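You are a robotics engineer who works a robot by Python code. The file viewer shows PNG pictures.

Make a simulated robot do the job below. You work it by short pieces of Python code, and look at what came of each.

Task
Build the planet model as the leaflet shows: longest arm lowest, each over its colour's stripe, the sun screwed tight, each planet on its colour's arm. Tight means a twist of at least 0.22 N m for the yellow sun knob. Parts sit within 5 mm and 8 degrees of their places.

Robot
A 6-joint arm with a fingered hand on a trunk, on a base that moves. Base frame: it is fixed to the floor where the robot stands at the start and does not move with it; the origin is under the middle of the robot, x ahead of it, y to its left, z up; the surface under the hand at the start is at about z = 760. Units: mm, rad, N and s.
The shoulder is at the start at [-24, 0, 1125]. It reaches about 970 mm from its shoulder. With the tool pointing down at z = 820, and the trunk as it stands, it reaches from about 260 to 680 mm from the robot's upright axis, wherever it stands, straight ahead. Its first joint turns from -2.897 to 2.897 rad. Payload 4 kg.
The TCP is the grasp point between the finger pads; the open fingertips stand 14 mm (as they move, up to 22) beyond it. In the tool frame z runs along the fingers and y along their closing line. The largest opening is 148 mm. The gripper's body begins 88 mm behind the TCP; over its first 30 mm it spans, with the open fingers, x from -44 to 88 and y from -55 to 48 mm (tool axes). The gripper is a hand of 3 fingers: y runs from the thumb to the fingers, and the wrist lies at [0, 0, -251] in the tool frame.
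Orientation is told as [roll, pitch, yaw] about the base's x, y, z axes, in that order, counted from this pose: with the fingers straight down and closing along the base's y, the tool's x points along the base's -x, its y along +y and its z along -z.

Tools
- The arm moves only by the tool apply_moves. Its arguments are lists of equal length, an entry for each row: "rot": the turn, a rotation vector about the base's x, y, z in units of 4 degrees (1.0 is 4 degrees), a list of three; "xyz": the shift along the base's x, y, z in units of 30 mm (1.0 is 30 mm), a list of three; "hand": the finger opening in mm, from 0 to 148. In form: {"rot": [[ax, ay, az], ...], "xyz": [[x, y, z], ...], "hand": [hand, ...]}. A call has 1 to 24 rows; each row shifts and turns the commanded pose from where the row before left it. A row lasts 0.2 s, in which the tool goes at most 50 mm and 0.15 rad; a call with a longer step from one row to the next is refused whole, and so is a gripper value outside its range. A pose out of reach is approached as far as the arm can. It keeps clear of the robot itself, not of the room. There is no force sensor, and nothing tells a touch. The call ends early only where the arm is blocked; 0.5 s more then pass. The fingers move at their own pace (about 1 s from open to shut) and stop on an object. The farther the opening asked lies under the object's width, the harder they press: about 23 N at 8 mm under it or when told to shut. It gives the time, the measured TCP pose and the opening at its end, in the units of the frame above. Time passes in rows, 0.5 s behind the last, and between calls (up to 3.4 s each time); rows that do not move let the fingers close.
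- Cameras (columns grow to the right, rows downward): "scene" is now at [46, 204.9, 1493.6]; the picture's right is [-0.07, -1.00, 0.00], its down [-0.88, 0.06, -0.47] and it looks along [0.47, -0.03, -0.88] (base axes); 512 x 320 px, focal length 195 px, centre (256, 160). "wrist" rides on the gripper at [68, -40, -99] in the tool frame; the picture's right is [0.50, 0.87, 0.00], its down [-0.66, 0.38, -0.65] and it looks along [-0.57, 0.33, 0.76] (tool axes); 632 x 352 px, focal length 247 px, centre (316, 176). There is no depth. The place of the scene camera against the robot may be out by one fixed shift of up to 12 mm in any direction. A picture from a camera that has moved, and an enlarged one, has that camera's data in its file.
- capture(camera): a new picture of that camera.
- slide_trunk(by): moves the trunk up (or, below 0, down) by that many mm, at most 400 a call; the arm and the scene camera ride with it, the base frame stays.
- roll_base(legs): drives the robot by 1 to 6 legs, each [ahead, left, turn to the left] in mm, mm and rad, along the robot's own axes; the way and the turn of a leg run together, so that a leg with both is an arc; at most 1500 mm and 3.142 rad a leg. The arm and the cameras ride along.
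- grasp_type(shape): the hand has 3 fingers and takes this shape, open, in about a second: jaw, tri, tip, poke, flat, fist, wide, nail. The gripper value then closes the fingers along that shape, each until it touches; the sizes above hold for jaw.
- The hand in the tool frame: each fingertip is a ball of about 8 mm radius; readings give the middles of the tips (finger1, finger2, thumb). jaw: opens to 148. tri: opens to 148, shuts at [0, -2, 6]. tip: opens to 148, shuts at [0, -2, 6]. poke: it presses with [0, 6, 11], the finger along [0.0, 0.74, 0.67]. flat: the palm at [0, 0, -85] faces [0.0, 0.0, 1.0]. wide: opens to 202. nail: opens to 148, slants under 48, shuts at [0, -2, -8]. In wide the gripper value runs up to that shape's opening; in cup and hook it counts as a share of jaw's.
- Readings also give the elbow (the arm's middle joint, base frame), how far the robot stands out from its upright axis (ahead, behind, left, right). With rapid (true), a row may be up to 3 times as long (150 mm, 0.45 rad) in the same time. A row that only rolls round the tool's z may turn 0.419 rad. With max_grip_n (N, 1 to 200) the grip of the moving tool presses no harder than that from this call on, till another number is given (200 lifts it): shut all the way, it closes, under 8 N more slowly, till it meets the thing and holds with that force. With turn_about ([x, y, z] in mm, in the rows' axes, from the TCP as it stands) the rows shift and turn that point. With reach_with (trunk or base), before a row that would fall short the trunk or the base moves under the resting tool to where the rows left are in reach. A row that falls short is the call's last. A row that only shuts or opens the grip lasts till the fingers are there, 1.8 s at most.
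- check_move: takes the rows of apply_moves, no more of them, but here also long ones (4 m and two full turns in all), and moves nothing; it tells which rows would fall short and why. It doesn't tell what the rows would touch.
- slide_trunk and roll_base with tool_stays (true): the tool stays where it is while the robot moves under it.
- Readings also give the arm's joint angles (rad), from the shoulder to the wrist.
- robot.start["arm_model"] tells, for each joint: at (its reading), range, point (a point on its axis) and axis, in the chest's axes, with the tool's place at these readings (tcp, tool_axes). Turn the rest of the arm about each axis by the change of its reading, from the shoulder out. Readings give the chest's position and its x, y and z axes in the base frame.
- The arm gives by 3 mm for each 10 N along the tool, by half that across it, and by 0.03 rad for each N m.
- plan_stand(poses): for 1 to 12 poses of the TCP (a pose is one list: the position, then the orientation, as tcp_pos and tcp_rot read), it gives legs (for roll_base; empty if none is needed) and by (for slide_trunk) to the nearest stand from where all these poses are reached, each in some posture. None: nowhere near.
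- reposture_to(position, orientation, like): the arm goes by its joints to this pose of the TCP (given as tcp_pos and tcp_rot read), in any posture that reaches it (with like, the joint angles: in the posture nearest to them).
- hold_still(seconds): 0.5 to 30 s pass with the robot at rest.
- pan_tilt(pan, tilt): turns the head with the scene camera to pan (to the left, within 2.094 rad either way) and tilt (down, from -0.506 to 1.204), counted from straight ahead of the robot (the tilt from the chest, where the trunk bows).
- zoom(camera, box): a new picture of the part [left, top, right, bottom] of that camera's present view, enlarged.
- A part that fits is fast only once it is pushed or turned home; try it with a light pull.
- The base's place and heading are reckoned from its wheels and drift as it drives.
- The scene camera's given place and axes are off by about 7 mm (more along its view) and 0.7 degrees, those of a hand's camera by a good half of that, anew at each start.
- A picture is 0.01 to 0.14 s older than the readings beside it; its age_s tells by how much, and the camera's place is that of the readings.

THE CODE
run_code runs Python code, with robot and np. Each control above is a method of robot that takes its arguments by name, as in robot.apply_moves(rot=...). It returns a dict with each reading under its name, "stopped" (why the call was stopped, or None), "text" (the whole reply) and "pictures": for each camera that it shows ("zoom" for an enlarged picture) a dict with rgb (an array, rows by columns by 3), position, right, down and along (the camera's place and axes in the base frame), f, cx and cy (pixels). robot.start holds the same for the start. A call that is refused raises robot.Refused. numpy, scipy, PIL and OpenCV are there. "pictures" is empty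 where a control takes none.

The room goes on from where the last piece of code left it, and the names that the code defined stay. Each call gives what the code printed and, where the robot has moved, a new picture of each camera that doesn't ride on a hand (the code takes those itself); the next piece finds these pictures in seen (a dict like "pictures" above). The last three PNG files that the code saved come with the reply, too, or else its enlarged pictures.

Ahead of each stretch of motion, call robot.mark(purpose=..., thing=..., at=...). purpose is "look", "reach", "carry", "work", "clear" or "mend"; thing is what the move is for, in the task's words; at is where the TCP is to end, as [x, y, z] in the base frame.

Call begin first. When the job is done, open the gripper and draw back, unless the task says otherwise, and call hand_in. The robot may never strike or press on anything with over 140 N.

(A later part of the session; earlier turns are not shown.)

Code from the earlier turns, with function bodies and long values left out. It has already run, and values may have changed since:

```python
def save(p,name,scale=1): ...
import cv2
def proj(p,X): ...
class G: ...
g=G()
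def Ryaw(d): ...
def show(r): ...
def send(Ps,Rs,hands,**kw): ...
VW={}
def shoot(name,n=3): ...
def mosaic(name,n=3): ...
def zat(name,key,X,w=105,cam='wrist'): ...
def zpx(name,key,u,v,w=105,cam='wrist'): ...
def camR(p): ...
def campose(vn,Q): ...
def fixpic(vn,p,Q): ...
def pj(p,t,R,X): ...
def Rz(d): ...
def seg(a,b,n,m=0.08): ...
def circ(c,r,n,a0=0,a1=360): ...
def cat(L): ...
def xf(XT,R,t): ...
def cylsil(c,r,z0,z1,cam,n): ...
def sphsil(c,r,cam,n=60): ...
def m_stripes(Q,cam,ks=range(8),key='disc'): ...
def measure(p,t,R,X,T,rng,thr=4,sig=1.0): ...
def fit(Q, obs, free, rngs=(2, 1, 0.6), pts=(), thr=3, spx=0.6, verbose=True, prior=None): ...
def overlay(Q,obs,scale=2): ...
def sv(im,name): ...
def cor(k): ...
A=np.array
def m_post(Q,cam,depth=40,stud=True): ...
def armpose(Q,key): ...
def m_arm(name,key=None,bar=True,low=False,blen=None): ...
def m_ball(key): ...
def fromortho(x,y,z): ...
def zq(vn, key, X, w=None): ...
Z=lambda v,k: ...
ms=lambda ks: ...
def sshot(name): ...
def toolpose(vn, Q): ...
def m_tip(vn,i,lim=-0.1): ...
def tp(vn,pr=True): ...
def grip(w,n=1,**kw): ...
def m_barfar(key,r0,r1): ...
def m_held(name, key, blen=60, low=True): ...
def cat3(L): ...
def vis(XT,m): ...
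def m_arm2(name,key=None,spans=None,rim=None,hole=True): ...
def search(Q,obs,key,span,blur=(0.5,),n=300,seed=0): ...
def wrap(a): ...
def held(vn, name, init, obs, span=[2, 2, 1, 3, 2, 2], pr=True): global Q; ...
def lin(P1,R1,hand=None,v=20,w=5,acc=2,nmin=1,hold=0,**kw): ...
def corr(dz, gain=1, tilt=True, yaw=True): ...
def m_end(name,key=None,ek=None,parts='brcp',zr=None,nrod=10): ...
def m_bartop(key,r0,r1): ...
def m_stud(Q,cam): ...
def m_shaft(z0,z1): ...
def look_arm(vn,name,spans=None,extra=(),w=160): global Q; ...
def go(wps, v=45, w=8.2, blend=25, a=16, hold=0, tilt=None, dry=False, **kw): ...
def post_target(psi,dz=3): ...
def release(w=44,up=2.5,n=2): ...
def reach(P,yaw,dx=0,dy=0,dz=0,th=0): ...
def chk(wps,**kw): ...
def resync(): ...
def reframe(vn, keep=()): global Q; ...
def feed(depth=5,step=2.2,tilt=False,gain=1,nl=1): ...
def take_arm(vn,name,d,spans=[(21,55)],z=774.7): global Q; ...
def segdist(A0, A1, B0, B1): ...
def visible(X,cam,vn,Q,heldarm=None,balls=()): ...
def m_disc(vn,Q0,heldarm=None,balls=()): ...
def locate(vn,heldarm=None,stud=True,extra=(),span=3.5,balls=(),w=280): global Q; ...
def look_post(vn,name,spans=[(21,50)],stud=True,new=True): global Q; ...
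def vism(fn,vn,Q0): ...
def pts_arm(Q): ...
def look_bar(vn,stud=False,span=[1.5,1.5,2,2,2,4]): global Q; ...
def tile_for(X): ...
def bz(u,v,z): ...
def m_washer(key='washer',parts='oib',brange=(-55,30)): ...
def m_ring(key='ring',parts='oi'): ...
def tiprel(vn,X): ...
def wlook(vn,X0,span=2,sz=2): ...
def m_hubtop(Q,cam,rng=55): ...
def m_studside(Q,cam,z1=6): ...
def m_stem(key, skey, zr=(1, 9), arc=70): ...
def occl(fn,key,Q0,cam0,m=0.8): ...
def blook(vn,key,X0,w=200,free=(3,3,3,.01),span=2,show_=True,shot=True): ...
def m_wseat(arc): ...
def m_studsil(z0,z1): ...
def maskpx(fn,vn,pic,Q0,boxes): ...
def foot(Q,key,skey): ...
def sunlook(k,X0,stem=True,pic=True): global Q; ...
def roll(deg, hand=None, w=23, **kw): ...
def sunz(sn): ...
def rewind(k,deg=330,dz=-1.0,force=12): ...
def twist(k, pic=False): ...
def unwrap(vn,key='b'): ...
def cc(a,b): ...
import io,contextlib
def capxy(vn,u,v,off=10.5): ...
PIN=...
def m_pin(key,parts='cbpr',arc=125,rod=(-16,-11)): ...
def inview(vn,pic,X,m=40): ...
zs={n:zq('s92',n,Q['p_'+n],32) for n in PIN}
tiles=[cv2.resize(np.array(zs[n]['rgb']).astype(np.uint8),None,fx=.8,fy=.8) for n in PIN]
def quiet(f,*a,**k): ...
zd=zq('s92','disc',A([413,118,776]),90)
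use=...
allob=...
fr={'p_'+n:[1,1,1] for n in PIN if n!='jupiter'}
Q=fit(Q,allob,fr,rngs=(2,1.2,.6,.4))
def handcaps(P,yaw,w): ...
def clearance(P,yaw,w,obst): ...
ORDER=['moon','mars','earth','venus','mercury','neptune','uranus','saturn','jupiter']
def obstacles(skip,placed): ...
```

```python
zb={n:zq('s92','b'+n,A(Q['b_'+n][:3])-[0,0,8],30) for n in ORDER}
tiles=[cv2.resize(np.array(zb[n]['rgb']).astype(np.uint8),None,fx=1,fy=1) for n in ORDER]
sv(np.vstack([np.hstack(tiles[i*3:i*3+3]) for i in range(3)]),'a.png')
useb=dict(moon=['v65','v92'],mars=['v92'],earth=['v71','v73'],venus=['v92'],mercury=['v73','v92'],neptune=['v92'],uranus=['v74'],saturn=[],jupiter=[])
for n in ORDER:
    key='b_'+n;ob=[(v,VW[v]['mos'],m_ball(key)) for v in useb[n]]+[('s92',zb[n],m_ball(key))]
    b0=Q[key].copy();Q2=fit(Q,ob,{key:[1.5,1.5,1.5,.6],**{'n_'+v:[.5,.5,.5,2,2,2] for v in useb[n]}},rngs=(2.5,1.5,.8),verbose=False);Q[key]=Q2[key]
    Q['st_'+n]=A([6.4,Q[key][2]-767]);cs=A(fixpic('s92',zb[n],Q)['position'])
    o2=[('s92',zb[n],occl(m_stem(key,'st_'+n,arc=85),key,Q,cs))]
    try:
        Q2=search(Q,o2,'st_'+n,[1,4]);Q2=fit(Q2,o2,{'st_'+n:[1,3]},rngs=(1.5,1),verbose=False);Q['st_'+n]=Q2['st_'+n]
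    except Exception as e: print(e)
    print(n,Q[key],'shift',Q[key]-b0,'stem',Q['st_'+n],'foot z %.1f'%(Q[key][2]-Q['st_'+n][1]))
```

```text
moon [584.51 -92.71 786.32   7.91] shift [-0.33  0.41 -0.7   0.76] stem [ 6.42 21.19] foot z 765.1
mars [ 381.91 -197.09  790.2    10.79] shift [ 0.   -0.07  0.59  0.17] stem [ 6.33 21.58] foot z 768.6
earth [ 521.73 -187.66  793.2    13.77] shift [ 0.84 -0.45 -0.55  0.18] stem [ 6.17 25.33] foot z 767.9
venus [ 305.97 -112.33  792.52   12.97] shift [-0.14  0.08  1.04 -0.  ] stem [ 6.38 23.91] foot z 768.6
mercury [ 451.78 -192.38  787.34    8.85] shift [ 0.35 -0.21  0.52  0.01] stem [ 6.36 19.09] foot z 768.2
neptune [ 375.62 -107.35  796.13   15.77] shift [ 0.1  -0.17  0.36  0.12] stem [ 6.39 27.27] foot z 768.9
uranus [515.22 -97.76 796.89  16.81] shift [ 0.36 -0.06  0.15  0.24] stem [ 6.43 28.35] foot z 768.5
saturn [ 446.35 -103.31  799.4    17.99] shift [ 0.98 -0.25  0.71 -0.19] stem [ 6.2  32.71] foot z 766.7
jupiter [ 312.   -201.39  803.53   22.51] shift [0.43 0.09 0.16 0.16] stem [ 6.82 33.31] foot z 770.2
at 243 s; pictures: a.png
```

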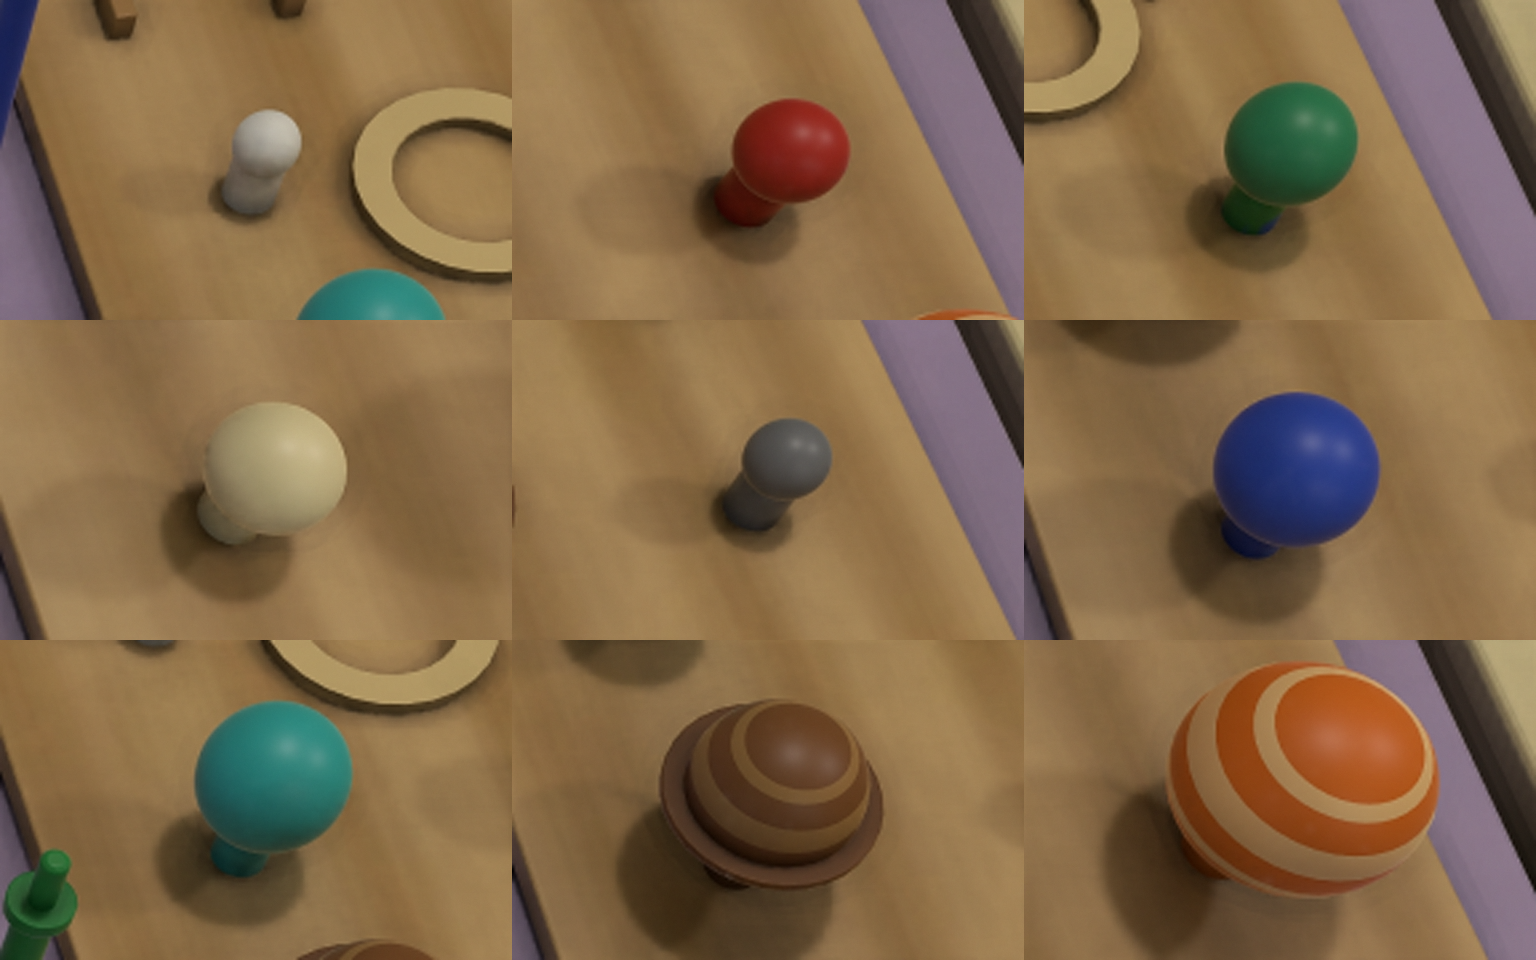

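```python
Q['b_moon']=A([584.8,-93.1,786.8,7.2]);Q['st_moon']=A([6.4,18.3])
for n in ORDER: Q['st_'+n]=A([6.4,Q['b_'+n][3]+11.2])
c0=A([-0.7,1.3,0.])
def pathclear(wps,n,carry=False,skip=(),**kw):
    T,Rs,H=go(wps,dry=True,**kw);O=obstacles(n,g.placed)
    for k in skip: O.pop(k,None)
    if not carry:
        for z in range(-10,90,10): O['own%d'%z]=(Q['p_'+n]-[0,0,z],5)
    # leaflet as a row of points along its right edge and face
    for s in np.linspace(0,1,14):
        for y in np.arange(-14,412,25): O['leaf%.2f_%d'%(s,y)]=(A([586+150*s,y,760+263*s]),3)
    C=A([v[0] for v in O.values()]);Rr=A([v[1] for v in O.values()]);N=list(O);best=(1e9,)
    T=np.vstack([[*g.P,g.yaw,0],T]);H=[g.hand]+list(H)
    for i in range(len(T)-1):
        for s in (.34,.67,1):
            t=T[i]+(T[i+1]-T[i])*s;caps=handcaps(t[:3],t[3],max(H[i],H[i+1]) if not carry else 2*Q['b_'+n][3]-3)
            if carry: caps+=[(t[:3]-[0,0,5],t[:3]-[0,0,5.01],Q['b_'+n][3]+(4 if n=='saturn' else 0)),(t[:3],t[:3]-[0,0,Q['st_'+n][1]],6.4)]
            for a,b,r in caps:
                u=np.clip((C-a)@(b-a)/((b-a)@(b-a)),0,1);d=np.linalg.norm(a+u[:,None]*(b-a)-C,axis=1)-r-Rr;j=d.argmin()
                if d[j]<best[0]: best=(round(d[j],1),N[j],np.round(t[:4]))
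    print('clearance',best,'rows',len(T)-1);return best[0]
def prelook(k,n,w=150):
    vn='v%d'%k;key='b_'+n;shoot(vn,0);Q['n_'+vn]=np.zeros(6)
    p=zq(vn,key,A(Q[key][:3])-[0,0,4],max(110,Q[key][3]*9));ob=[(vn,p,vism(m_ball(key),vn,Q))]
    Q2=search(Q,ob,key,[2.5,2.5,.01,.3]);ob=[(vn,p,vism(m_ball(key),vn,Q2))]
    Q2=quiet(fit,Q2,ob,{key:[2,2,.01,.3]},rngs=(1.5,1,.5));P,R=toolpose(vn,Q2);ih=R.T@(Q2[key][:3]-P)
    Q3=dict(Q2);Q3[key]=np.r_[Q2[key][:3],Q[key][3]];Q3=quiet(fit,Q3,ob,{key:[3,3,3,.001]},rngs=(2,1,.5));ih3=R.T@(Q3[key][:3]-P)
    print('z fixed: in tool',ih,'r',Q2[key][3],'| r fixed: in tool',ih3,'| ball',Q2[key][:3]-Q[key][:3],'tool-cmd',P-g.P)
    sv(overlay(Q2,ob),'a.png');m=.65*ih+.35*ih3;g.pre=m
    return R@(m-c0-A([0,0,4.7]))
n='moon';b=Q['b_'+n];w=30
wps=[[g.P[0],g.P[1],988,-97,64],[500,5,985,-55,w],[b[0],b[1],890,-15,w],[b[0],b[1],b[2]+25,-15,w],[b[0],b[1],b[2]+5.7,-15,w,10]]
bl=[20,60,40,5]
pathclear(wps,n,blend=bl);chk(wps,blend=bl)
```

```text
clearance (np.float64(3.0), 'sun', array([412., 118., 941., -97.])) rows 17
17 every row is in reach
at 243 s; pictures: scene
```

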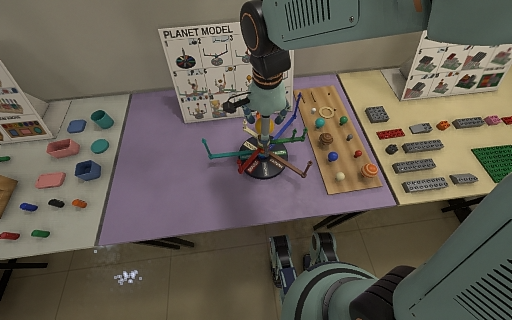

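```python
robot.mark(purpose='reach',thing='moon (white planet)',at=[float(b[0]),float(b[1]),float(b[2]+5)])
go(wps,blend=bl)
d=prelook(93,n);print('correction',d)
```

```text
t 246.8 tcp [584.4, -95.3, 793.2] [0.004, -0.001, -0.265] err [-0.4 -2.2  0.7] w 30.9 stop None
   tips [[19.0, 10.4, 6.6], [-19.6, 12.4, 5.7], [0.2, -23.5, 5.8]] q [0.075, 0.616, 0.0, 1.415, 0.023, 0.911, -1.403] chest [-37.9, -45.7, 1002.2] xy [31.7, -44.5, -0.012]
z fixed: in tool [1.66 2.25 5.43] r 7.8659464208037955 | r fixed: in tool [ 7.52 -1.1  -3.95] | ball [-1.72 -0.02 -0.  ] tool-cmd [-0.72 -2.66 -0.28]
correction [-4.31  0.95  2.55]
at 247 s; pictures: scene, a.png
```

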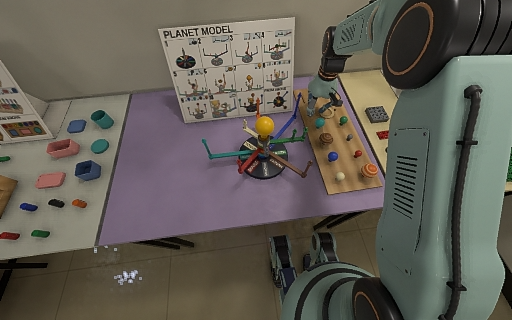

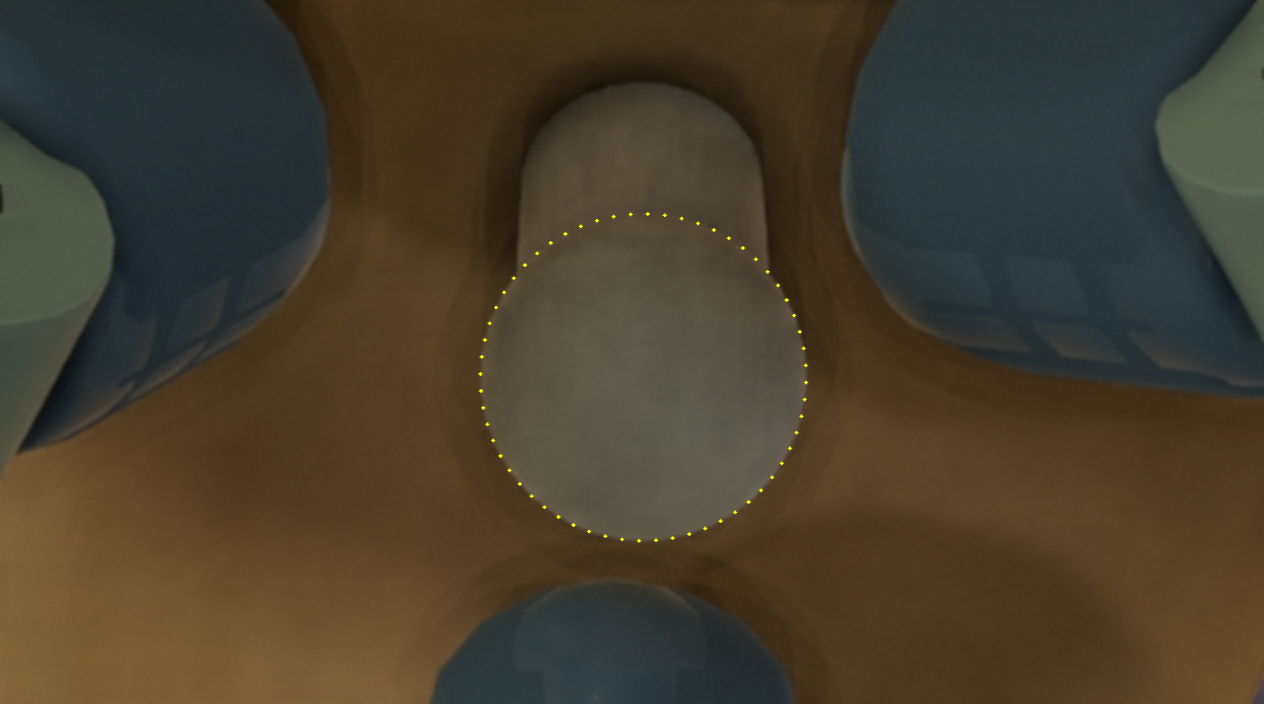

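```python
vn='v93';key='b_moon';p=VW[vn]['z'][key];Q[key]=A([583.6,-93,786.4,7.9]);Q['st_moon']=A([6.3,20])
cw=campose(vn,Q)[0];cs=A(fixpic('s92',zb['moon'],Q)['position'])
def m_ballarc(key,a0):
    def f(Q,cam):
        X,T=m_ball(key)(Q,cam)[:2];c=A(Q[key][:3]);return X,T,(X[:,2]-c[2])>-a0*Q[key][3]
    return f
ob=[(vn,p,m_ballarc(key,.3)),('s92',zb['moon'],m_ballarc(key,.3)),('v65',VW['v65']['mos'],m_ballarc(key,.2))]
Q2=fit(Q,ob,{key:[2,2,2,.5],'n_v93':[.7,.7,.7,2,2,2],'n_v65':[.7,.7,.7,2,2,2]},rngs=(3,1.5,.8))
o2=[(vn,p,occl(m_stem(key,'st_moon',arc=85),key,Q2,cw))]
Q3=search(Q2,o2,'st_moon',[.5,3]);Q3=fit(Q3,o2,{'st_moon':[1,3]},rngs=(1.5,1))
o3=[('s92',zb['moon'],occl(m_stem(key,'st_moon',arc=85),key,Q2,cs))]
Q4=fit(Q3,o3,{'st_moon':[1,3]},rngs=(2.5,1.5,1))
P,R=toolpose(vn,Q3);ih=R.T@(Q3[key][:3]-P);print(ih)
sv(np.vstack([overlay(Q3,ob[:1]+o2)[:,120:1144],overlay(Q3,ob[1:2]+o3)]),'a.png')
```

```text
fit: [(42, 0.08), (38, 0.14), (42, 0.07)]
   b_moon [584.52 -92.72 786.28   7.95] +- [0.43 0.23 0.54 0.04]
   n_v93 [ 0.03  0.8  -0.07 -0.9   0.03  0.  ] +- [0.38 0.27 0.54 1.86 1.89 2.  ]
   n_v65 [ 0.25 -0.06  0.24 -0.06  0.15  0.11] +- [0.53 0.36 0.53 1.88 1.94 1.96]
fit: [(28, 0.12)]
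   st_moon [ 6.46 17.13] +- [0.03 0.11]
fit: [(28, 0.23)]
   st_moon [ 6.43 17.17] +- [0.08 0.18]
[0.94 2.67 6.6 ]
at 247 s; pictures: a.png
```

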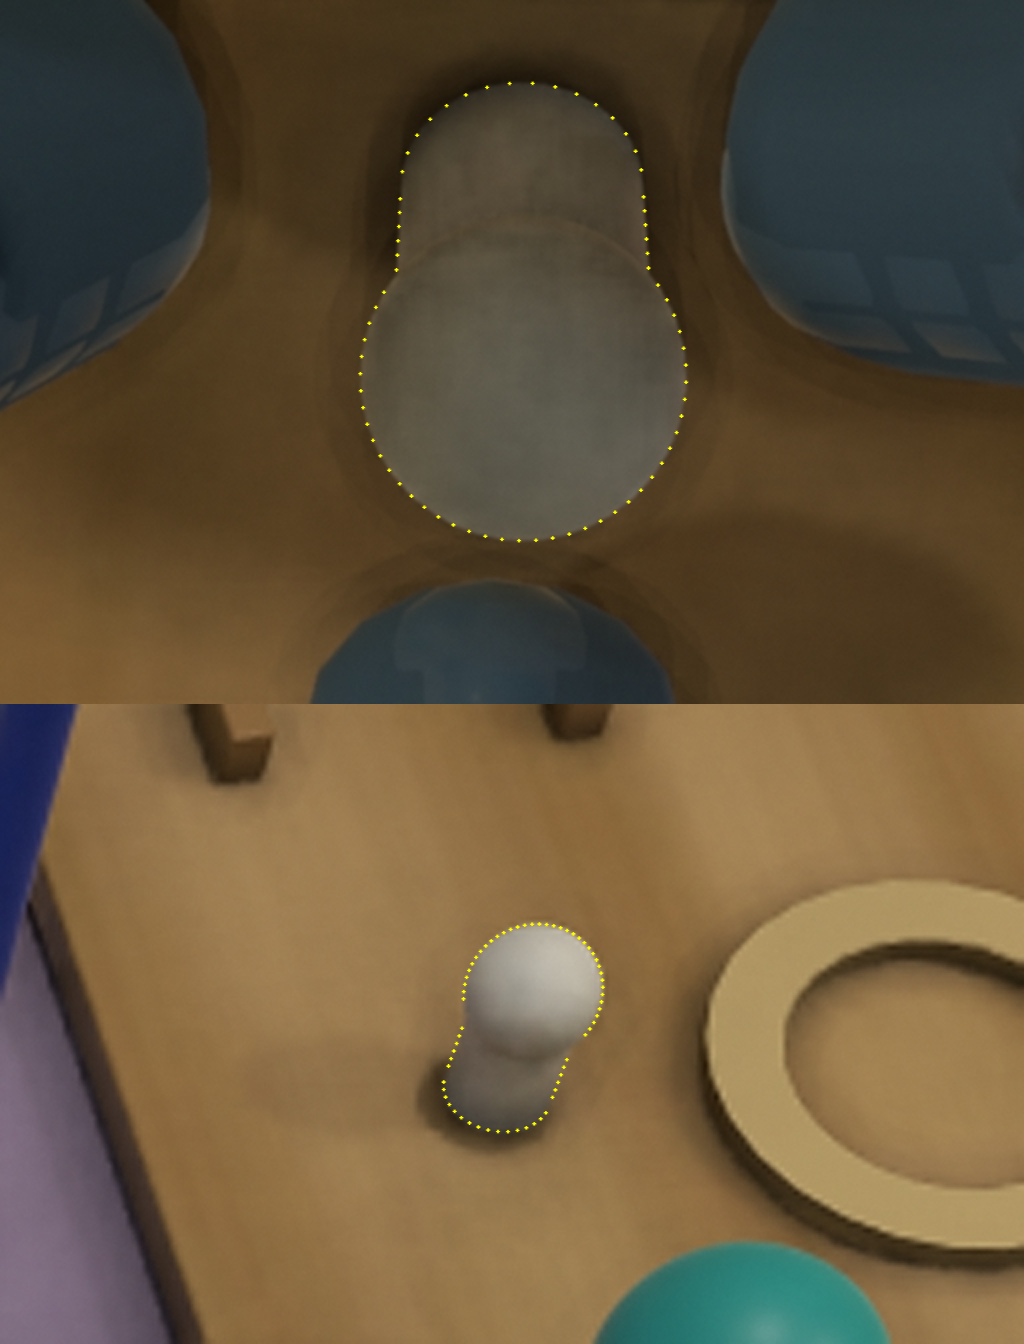

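```python
Q['b_moon']=Q3['b_moon'];Q['n_v93']=Q3['n_v93']
for m in ORDER:
    if m!='saturn': Q['st_'+m]=A([6.42,np.sqrt(Q['b_'+m][3]**2-41)+(12.45 if m=='moon' else 12.7)])
def closeon(n,d,force=12):
    w0=g.hand;P1=g.P+d;w=max(0,2*Q['b_'+n][3]-12)
    send([P1,P1,P1,P1],[g.R]*4,[w0,w,w,w],max_grip_n=force)
def carry(n,yaw,via,bl,hover=3.5,bias=(1.0,-0.7,-0.5),run=True):
    w=g.hand;P0=g.P.copy();L=Q['st_'+n][1]
    T=Q['p_'+n]+[0,0,11.5+hover+L+5.0]-A(bias)
    wps=[[P0[0],P0[1],P0[2]+15,g.yaw,w,7]]+[[*p,w] for p in via]+[[T[0],T[1],T[2]+7,yaw,w,20],[T[0],T[1],T[2],yaw,w,5]]
    bl=[2]+list(bl)+[3]
    c=pathclear(wps,n,True,blend=bl,v=42,a=13);chk(wps,blend=bl,v=42,a=13)
    if run and c>2:
        robot.mark(purpose='carry',thing=n+' planet',at=[float(T[0]),float(T[1]),float(T[2]-15)])
        go(wps,blend=bl,v=42,a=13);return True
    return False
closeon(n,R@(ih-c0-A([0,0,5.0])))
shoot('v94',0);Q['n_v94']=np.zeros(6);save(zq('v94','b',A(Q['b_moon'][:3])-[0,0,4],110),'a.png',2)
pn=Q['p_moon']
carry(n,-5,[[584,-92,850,-15],[530,-72,945,-10],[pn[0]+3,pn[1]-2,950,-5]],[30,40,15],run=False)
```

```text
t 248.6 tcp [584.0, -92.0, 791.5] [0.004, -0.001, -0.265] err [ 0.41 -0.66  0.59] w 14.3 stop None
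   tips [[10.8, 6.2, 5.4], [-10.4, 6.7, 4.9], [-0.2, -14.0, 5.0]] q [0.072, 0.616, 0.0, 1.421, 0.023, 0.906, -1.4] chest [-37.9, -45.7, 1002.2] xy [31.7, -44.5, -0.012]
clearance (np.float64(21.4), 'pin_earth', array([417.,  -3., 932.,  -5.])) rows 13
13 every row is in reach
at 249 s; pictures: scene, a.png
```

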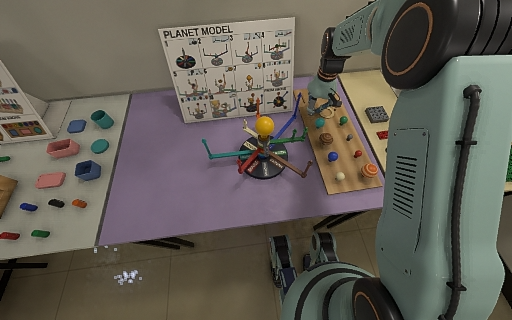

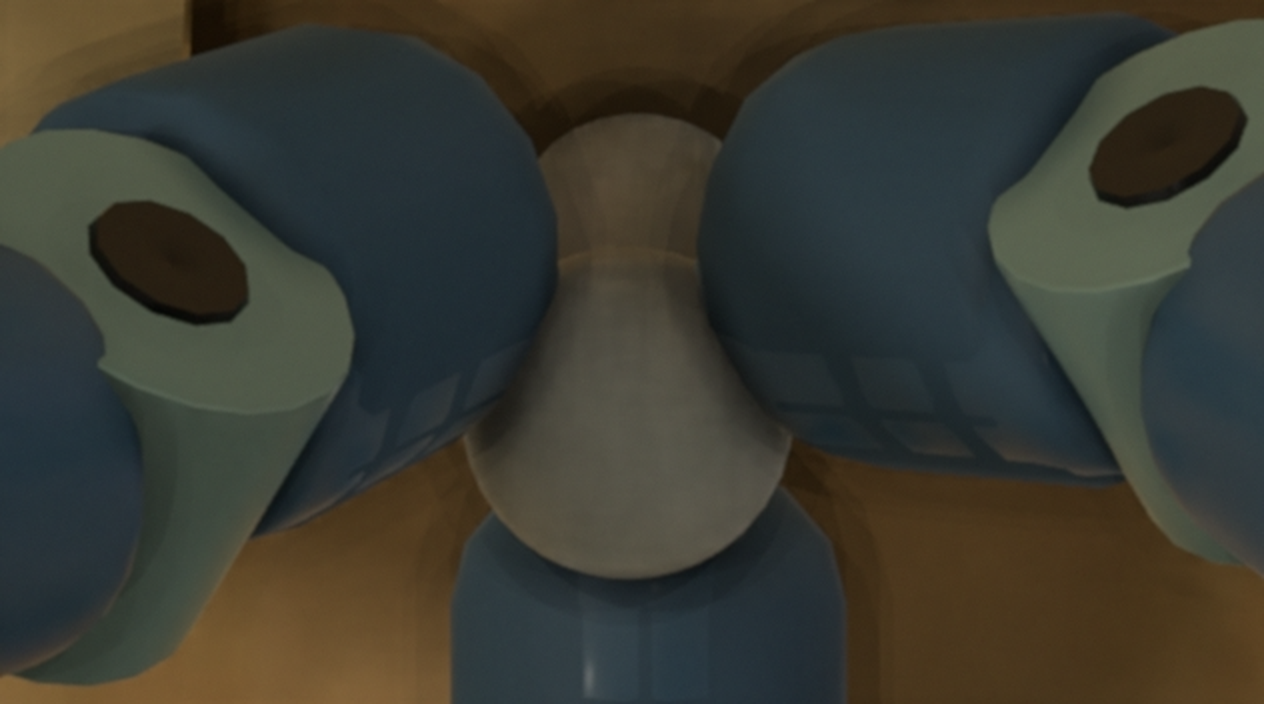

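```python
carry(n,-5,[[584,-92,850,-15],[530,-72,945,-10],[pn[0]+3,pn[1]-2,950,-5]],[30,40,15])
shoot('v95');Q['n_v95']=np.zeros(6);tp('v95');save(mosaic('v95'),'a.png',1)
save(zq('v95','w',pn+[0,0,18],110),'b.png',2)
sshot('s95');Q['n_s95']=np.zeros(6);save(zq('s95','w',pn+[0,0,15],36),'c.png',2)
```

```text
clearance (np.float64(21.4), 'pin_earth', array([417.,  -3., 932.,  -5.])) rows 13
13 every row is in reach
t 251.7 tcp [414.3, -4.4, 930.8] [-0.004, 0.004, -0.091] err [-2.9  -1.18 -0.75] w 13.6 stop None
   tips [[10.8, 6.2, 5.4], [-10.4, 6.7, 4.9], [0.0, -13.3, 4.8]] q [-0.124, 0.038, 0.0, 1.955, -0.033, 0.956, -1.353] chest [-38.0, -45.7, 1002.2] xy [31.7, -44.5, -0.012]
v95 tool [415.86  -4.83 931.4 ] rpy deg [-0.11  0.18 -5.2 ] - cmd [-1.34 -1.61 -0.15] rot err mrad [-1.66  3.39 -3.52]
at 252 s; pictures: scene, a.png, b.png, c.png
```

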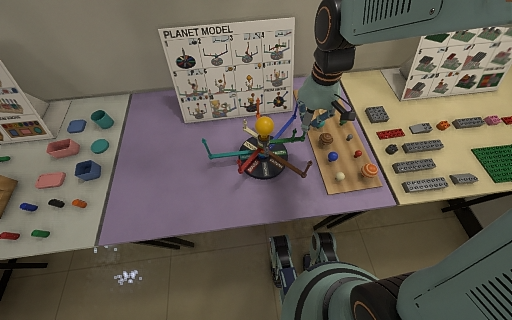

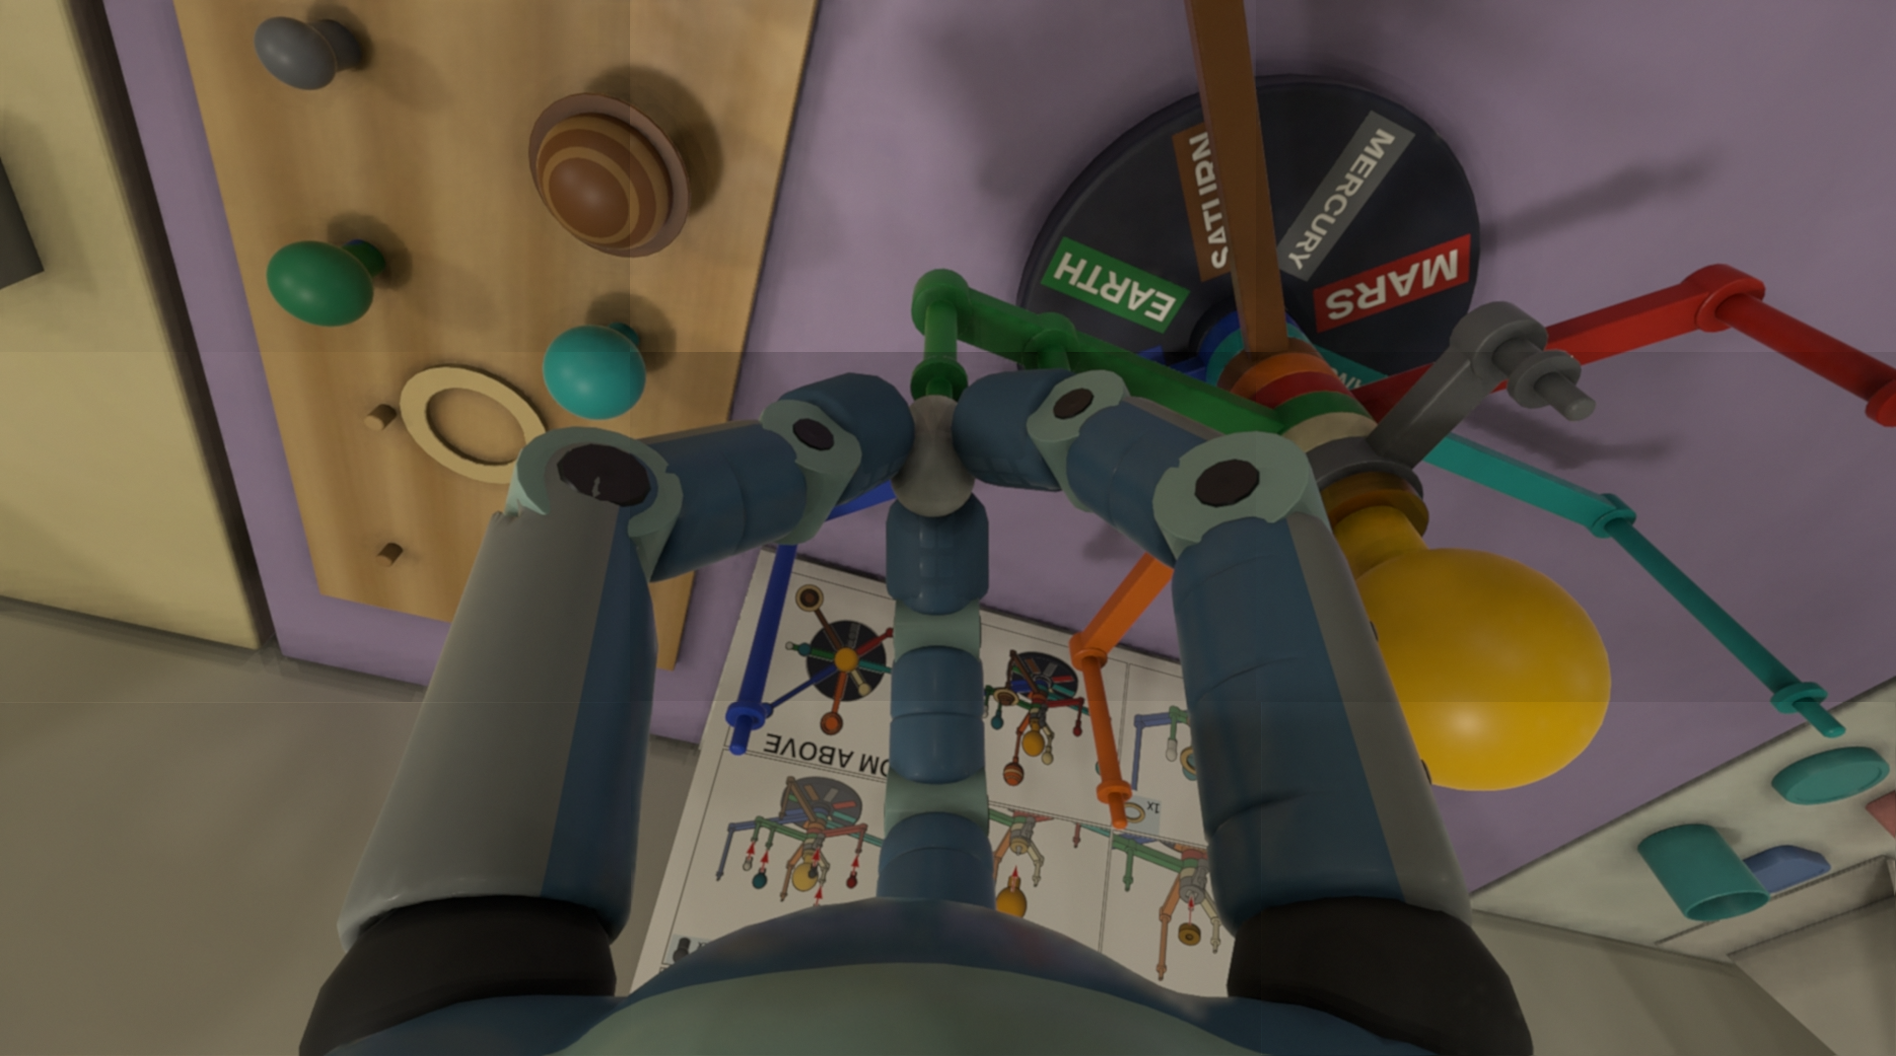

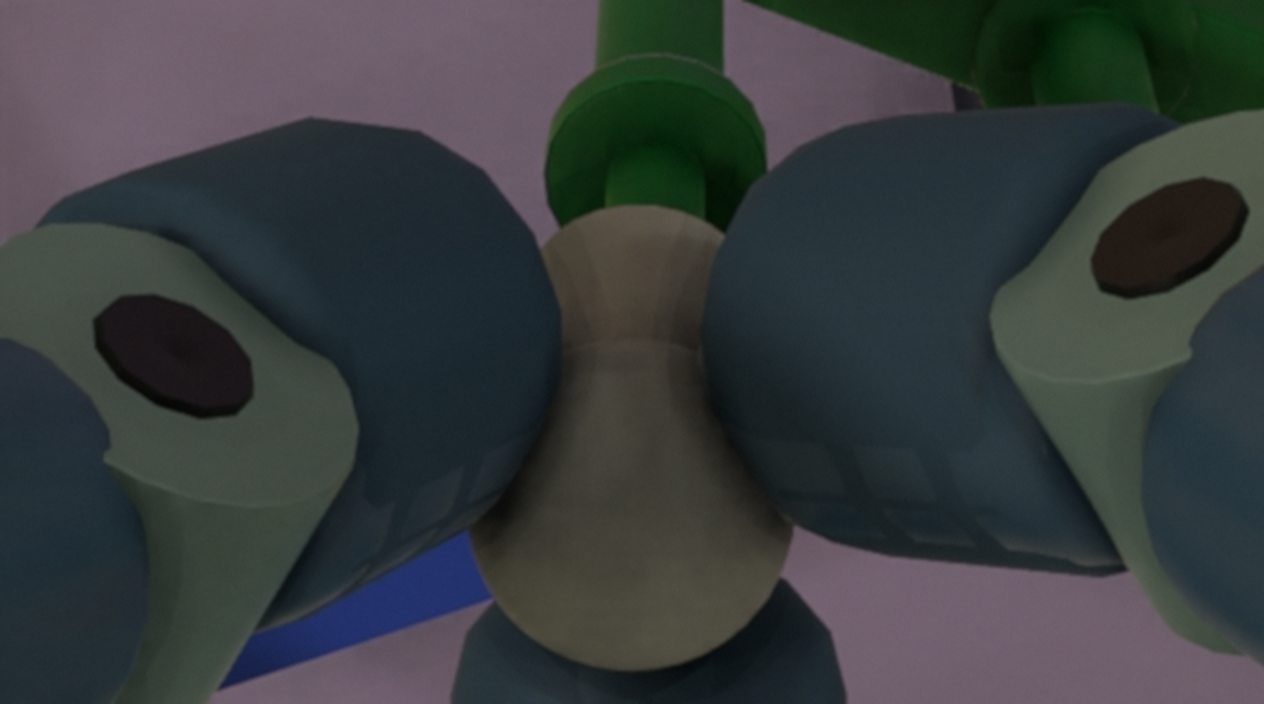

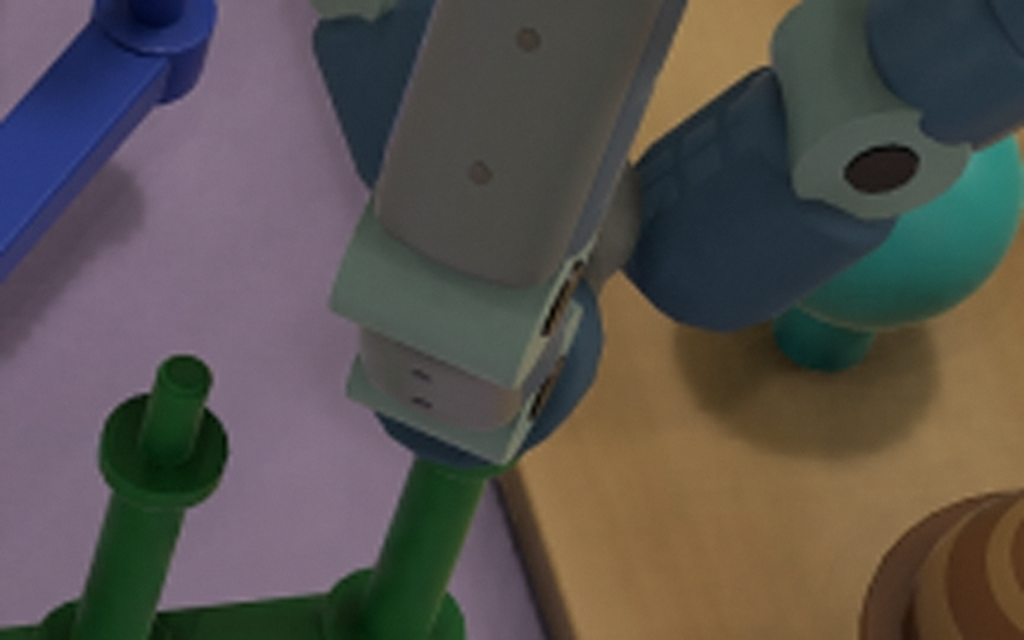

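```python
def tipmask(fn,vn,Q0,m=10.3):
    # hide model points behind any fingertip or link
    t,_=campose(vn,Q0);o=fn(Q0,t);X=o[0];P,Rt=toolpose(vn,Q0);ok=np.ones(len(X),bool)
    for tip in VW[vn]['st']['fingertips']:
        tip=A(tip,float);rho=np.hypot(*tip[:2]);e=A([tip[0],tip[1],0])/rho;ang=np.round((np.degrees(np.arctan2(e[1],e[0]))-30)/120)*120+30;e=A([np.cos(np.radians(ang)),np.sin(np.radians(ang)),0])
        pts=[e*rho+[0,0,5],e*(39.9+(rho-30)*.81)+[0,0,-17],e*(58.6+(rho-30)*.47)+[0,0,-44],e*36+[0,0,-100]];pts=[P+Rt@(q+c0) for q in pts]
        if ang%360==150: continue
        for a,b_,r in zip(pts[:-1],pts[1:],(m,12.5,13)): ok&=segdist(t,X,a,b_)>r
    def f(Q,cam):
        o=fn(Q,cam);return o[0],o[1],(o[2]&ok if len(o)>2 else ok)
    return f
def stemmask(fn,key,skey,Q0,cam,m=.5):
    X=fn(Q0,cam)[0];b=Q0[key];ft=foot(Q0,key,skey);ax=(ft-b[:3])/np.linalg.norm(ft-b[:3]);ok=np.ones(len(X),bool)
    for i,x in enumerate(X):
        s=cam+(x-cam)*np.linspace(.6,.995,200)[:,None];h=(s-b[:3])@ax;rad=np.linalg.norm(s-b[:3]-h[:,None]*ax,axis=1)
        if ((h>0)&(h<Q0[skey][1]+m)&(rad<Q0[skey][0]+m)).any(): ok[i]=False
    def f(Q,cam):
        o=fn(Q,cam);return o[0],o[1],(o[2]&ok if len(o)>2 else ok)
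    return f
def hover(k,n,shot=True,ih0=None,pic=True,rod=(-20,-12),tilt0=None,usepin=True):
    global Q
    vn='v%d'%k;key='b_'+n;sk='st_'+n;pk='p_'+n;r=Q[key][3]
    if shot: shoot(vn,0)
    Q['n_'+vn]=np.zeros(6)
    try: quiet(locate,vn,stud=False)
    except Exception as e: print('no disc',e)
    P,R=toolpose(vn,Q);ih0=A([-.7,1.3,4.5]) if ih0 is None else ih0
    t0=[0,0] if tilt0 is None else tilt0
    Q[key]=np.r_[P+R@ih0,r,t0];cw=campose(vn,Q)[0]
    pb=zq(vn,'b',Q[key][:3],max(105,r*8.5));pw=zq(vn,'w',Q[pk]+[0,0,3],105)
    mb=m_ballarc(key,.35) if r<9.5 else m_ball(key)
    ob=[(vn,pb,tipmask(mb,vn,Q))];Q=search(Q,ob,key,[1.2,1.2,1.5,.001,.001,.001],n=500);ob=[(vn,pb,tipmask(mb,vn,Q))]
    Q=quiet(fit,Q,ob,{key:[.5,.5,2,.02*r,.001,.001]},rngs=(1.5,1,.5))
    ihm=R.T@(Q[key][:3]-P)
    # slide along the line of sight so that the ball sits nearest the hand's axis
    d=Q[key][:3]-cw;dl=R.T@d;s=-((ihm-c0)[:2]@dl[:2])/(dl[:2]@dl[:2]);rs=Q[key][3]*(1+s);s2=(r/Q[key][3]-1);su=.5*s+.5*s2
    Q[key]=np.r_[cw+d*(1+su),Q[key][3]*(1+su),t0]
    os_=[(vn,pw,tipmask(occl(m_stem(key,sk,arc=85),key,Q,cw,.3),vn,Q))];Q2=search(Q,os_,key,[.001,.001,.001,.001,2.5,2.5],n=400)
    os_=[(vn,pw,tipmask(occl(m_stem(key,sk,arc=85),key,Q2,cw,.3),vn,Q2))];Q=quiet(fit,Q2,os_,{key:[.001,.001,.001,.001,4,4]},rngs=(1.2,.8,.5))
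    mp=tipmask(stemmask(occl(m_pin(pk,rod=rod),key,Q,cw),key,sk,Q,cw),vn,Q);op=[(vn,pw,mp)]
    Q2=search(Q,op,pk,[2,2,.001],n=500);Q2=quiet(fit,Q2,op,{pk:[2,2,.001]},rngs=(1.2,.8,.5))
    ft=foot(Q,key,sk);e=ft-Q2[pk];ih=R.T@(Q[key][:3]-P)
    print(n,'foot-collar',e,'ball-collar',Q[key][:3]-Q2[pk],'tilt',Q[key][4:],'\n  in tool',ih,'r by axis %.2f (known %.2f)'%(rs,r),'pin shift',Q2[pk]-Q[pk],'tool-cmd',P-g.P,'n',np.round(Q['n_'+vn],1))
    if pic: sv(np.vstack([overlay(Q2,op+os_)[:,120:1144],overlay(Q2,ob)[:,120:1144]]),'a.png')
    g.e=e;g.ih=ih;g.tilt=Q[key][4:].copy();g.bz=Q[key][2]-Q2[pk][2];Q[key][3]=r;return e
Q['b0']=A([0.]);B0={m:Q['b_'+m].copy() for m in ORDER}
e=hover(95,'moon',shot=False)
```

```text
no disc 'moon'
moon foot-collar [-0.99 -1.2  16.2 ] ball-collar [-0.72 -1.34 33.37] tilt [0.49 0.87] 
  in tool [-0.76  0.39  4.15] r by axis 8.03 (known 7.95) pin shift [-0.83  0.75 -0.  ] tool-cmd [-1.34 -1.61 -0.15] n [0. 0. 0. 0. 0. 0.]
at 252 s; pictures: a.png
```

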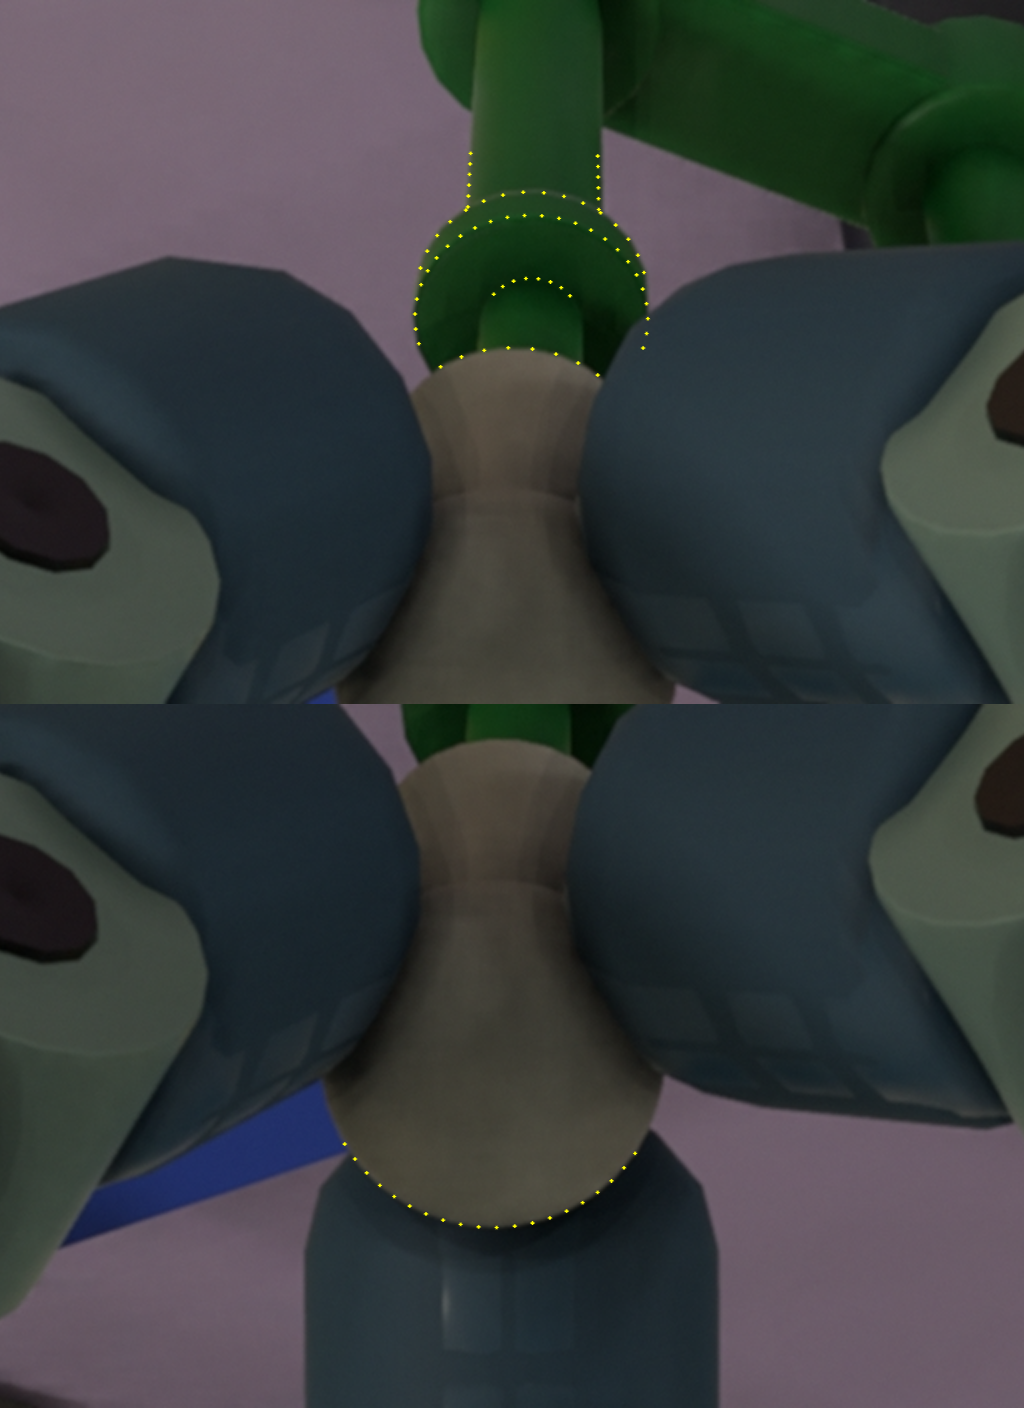

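```python
PL=list(ORDER);ORDER=['blue','teal','brown','orange','red','green','cream','grey']
def names(c):
    s=set(c.co_names)
    for k in c.co_consts:
        if hasattr(k,'co_names'): s|=names(k)
    return s
for f in [locate,m_disc,fit,search,overlay,campose,m_ball]: print(f.__name__,[x for x in names(f.__code__) if x in globals()])
def obstacles(skip,placed):
    O={'sun':(A([413.6,118.2,932]),26)}
    for n in PL:
        b=B0[n];r=b[3]+(4 if n=='saturn' else 0);p=Q['p_'+n]
        if n!=skip:
            O[n]=(p+[0,0,b[2]-768.8],r) if n in placed else (A(b[:3]),r)
            O['pin_'+n]=(p+[0,0,8],3.5)
            for z in range(0,100,10): 
                if z<Q['e_'+PIN[n][0]][1]+5: O['rod_%s%d'%(n,z)]=(p-[0,0,z+2],6.4 if z==0 else 4.5)
    return O
print(ORDER,g.nplaced)
e=hover(95,'moon',shot=False,pic=False)
```

```text
locate ['zq', 'm_stud', 'm_disc', 'Q', 'fit', 'NSW', 'VW', 'tp', 'Z', 'np', 'search']
m_disc ['visible', 'campose', 'm_stripes']
fit ['least_squares', 'pj', 'x', 'campose', 'np', 'T', 'measure']
search ['pj', 'x', 'campose', 'cv2', 'np', 'minimize']
overlay ['cv2', 'pj', 'campose', 'np']
campose ['Rot', 'VW', 'camR', 'np']
m_ball ['sphsil']
['blue', 'teal', 'brown', 'orange', 'red', 'green', 'cream', 'grey'] 8
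moon foot-collar [-0.75 -1.09 15.69] ball-collar [-0.5  -1.22 32.86] tilt [0.43 0.83] 
  in tool [-0.76  0.4   4.15] r by axis 8.03 (known 7.95) pin shift [-0.35  0.26 -0.  ] tool-cmd [-0.64 -1.98 -0.65] n [-0.5  0.   0.7 -0.2 -0.6 -0.6]
at 252 s; pictures: 878_zoom.png, 879_zoom.png
```

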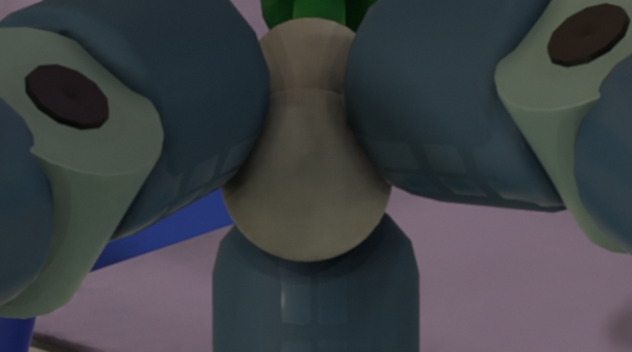

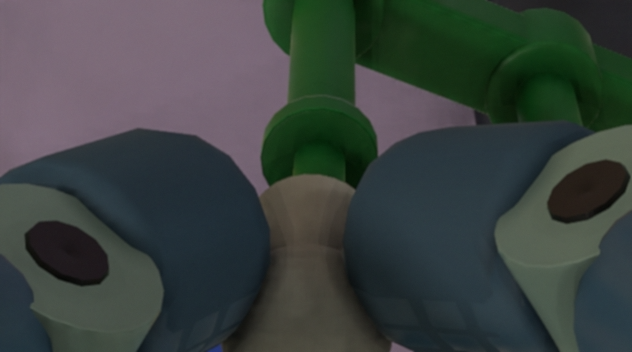

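```python
def feedpin(e,to=6.0,gain=.85,step=2.2):
    P0=g.P.copy();c=A([-e[0]*gain,-e[1]*gain,0]);z1=max(0,e[2]-13.2);tot=e[2]-to;n_=int(np.ceil((tot-z1)/step))
    Ps=[P0+c-[0,0,z1*.6],P0+c-[0,0,z1]]+[P0+c-[0,0,z1+(tot-z1)*(i+1)/n_] for i in range(n_)]
    send(Ps,[g.R]*len(Ps),[g.hand]*len(Ps))
feedpin(e,5.5)
e=hover(96,'moon',ih0=g.ih,tilt0=g.tilt)
```

```text
t 253.2 tcp [417.5, -2.8, 921.5] [-0.004, 0.004, -0.091] err [-0.34 -0.51  0.14] w 13.5 stop None
   tips [[10.8, 6.2, 5.4], [-10.4, 6.7, 4.9], [0.0, -13.3, 4.8]] q [-0.126, 0.056, 0.0, 1.963, -0.033, 0.93, -1.349] chest [-37.9, -45.7, 1002.2] xy [31.7, -44.5, -0.012]
moon foot-collar [-0.17 -0.21  5.53] ball-collar [ 0.08 -0.32 22.7 ] tilt [0.35 0.83] 
  in tool [-0.68  0.35  4.05] r by axis 8.04 (known 7.95) pin shift [0.55 0.39 0.  ] tool-cmd [ 0.29 -1.83 -0.72] n [-0.1 -0.   0.  -0.1 -0.4  0.4]
at 253 s; pictures: scene, a.png
```

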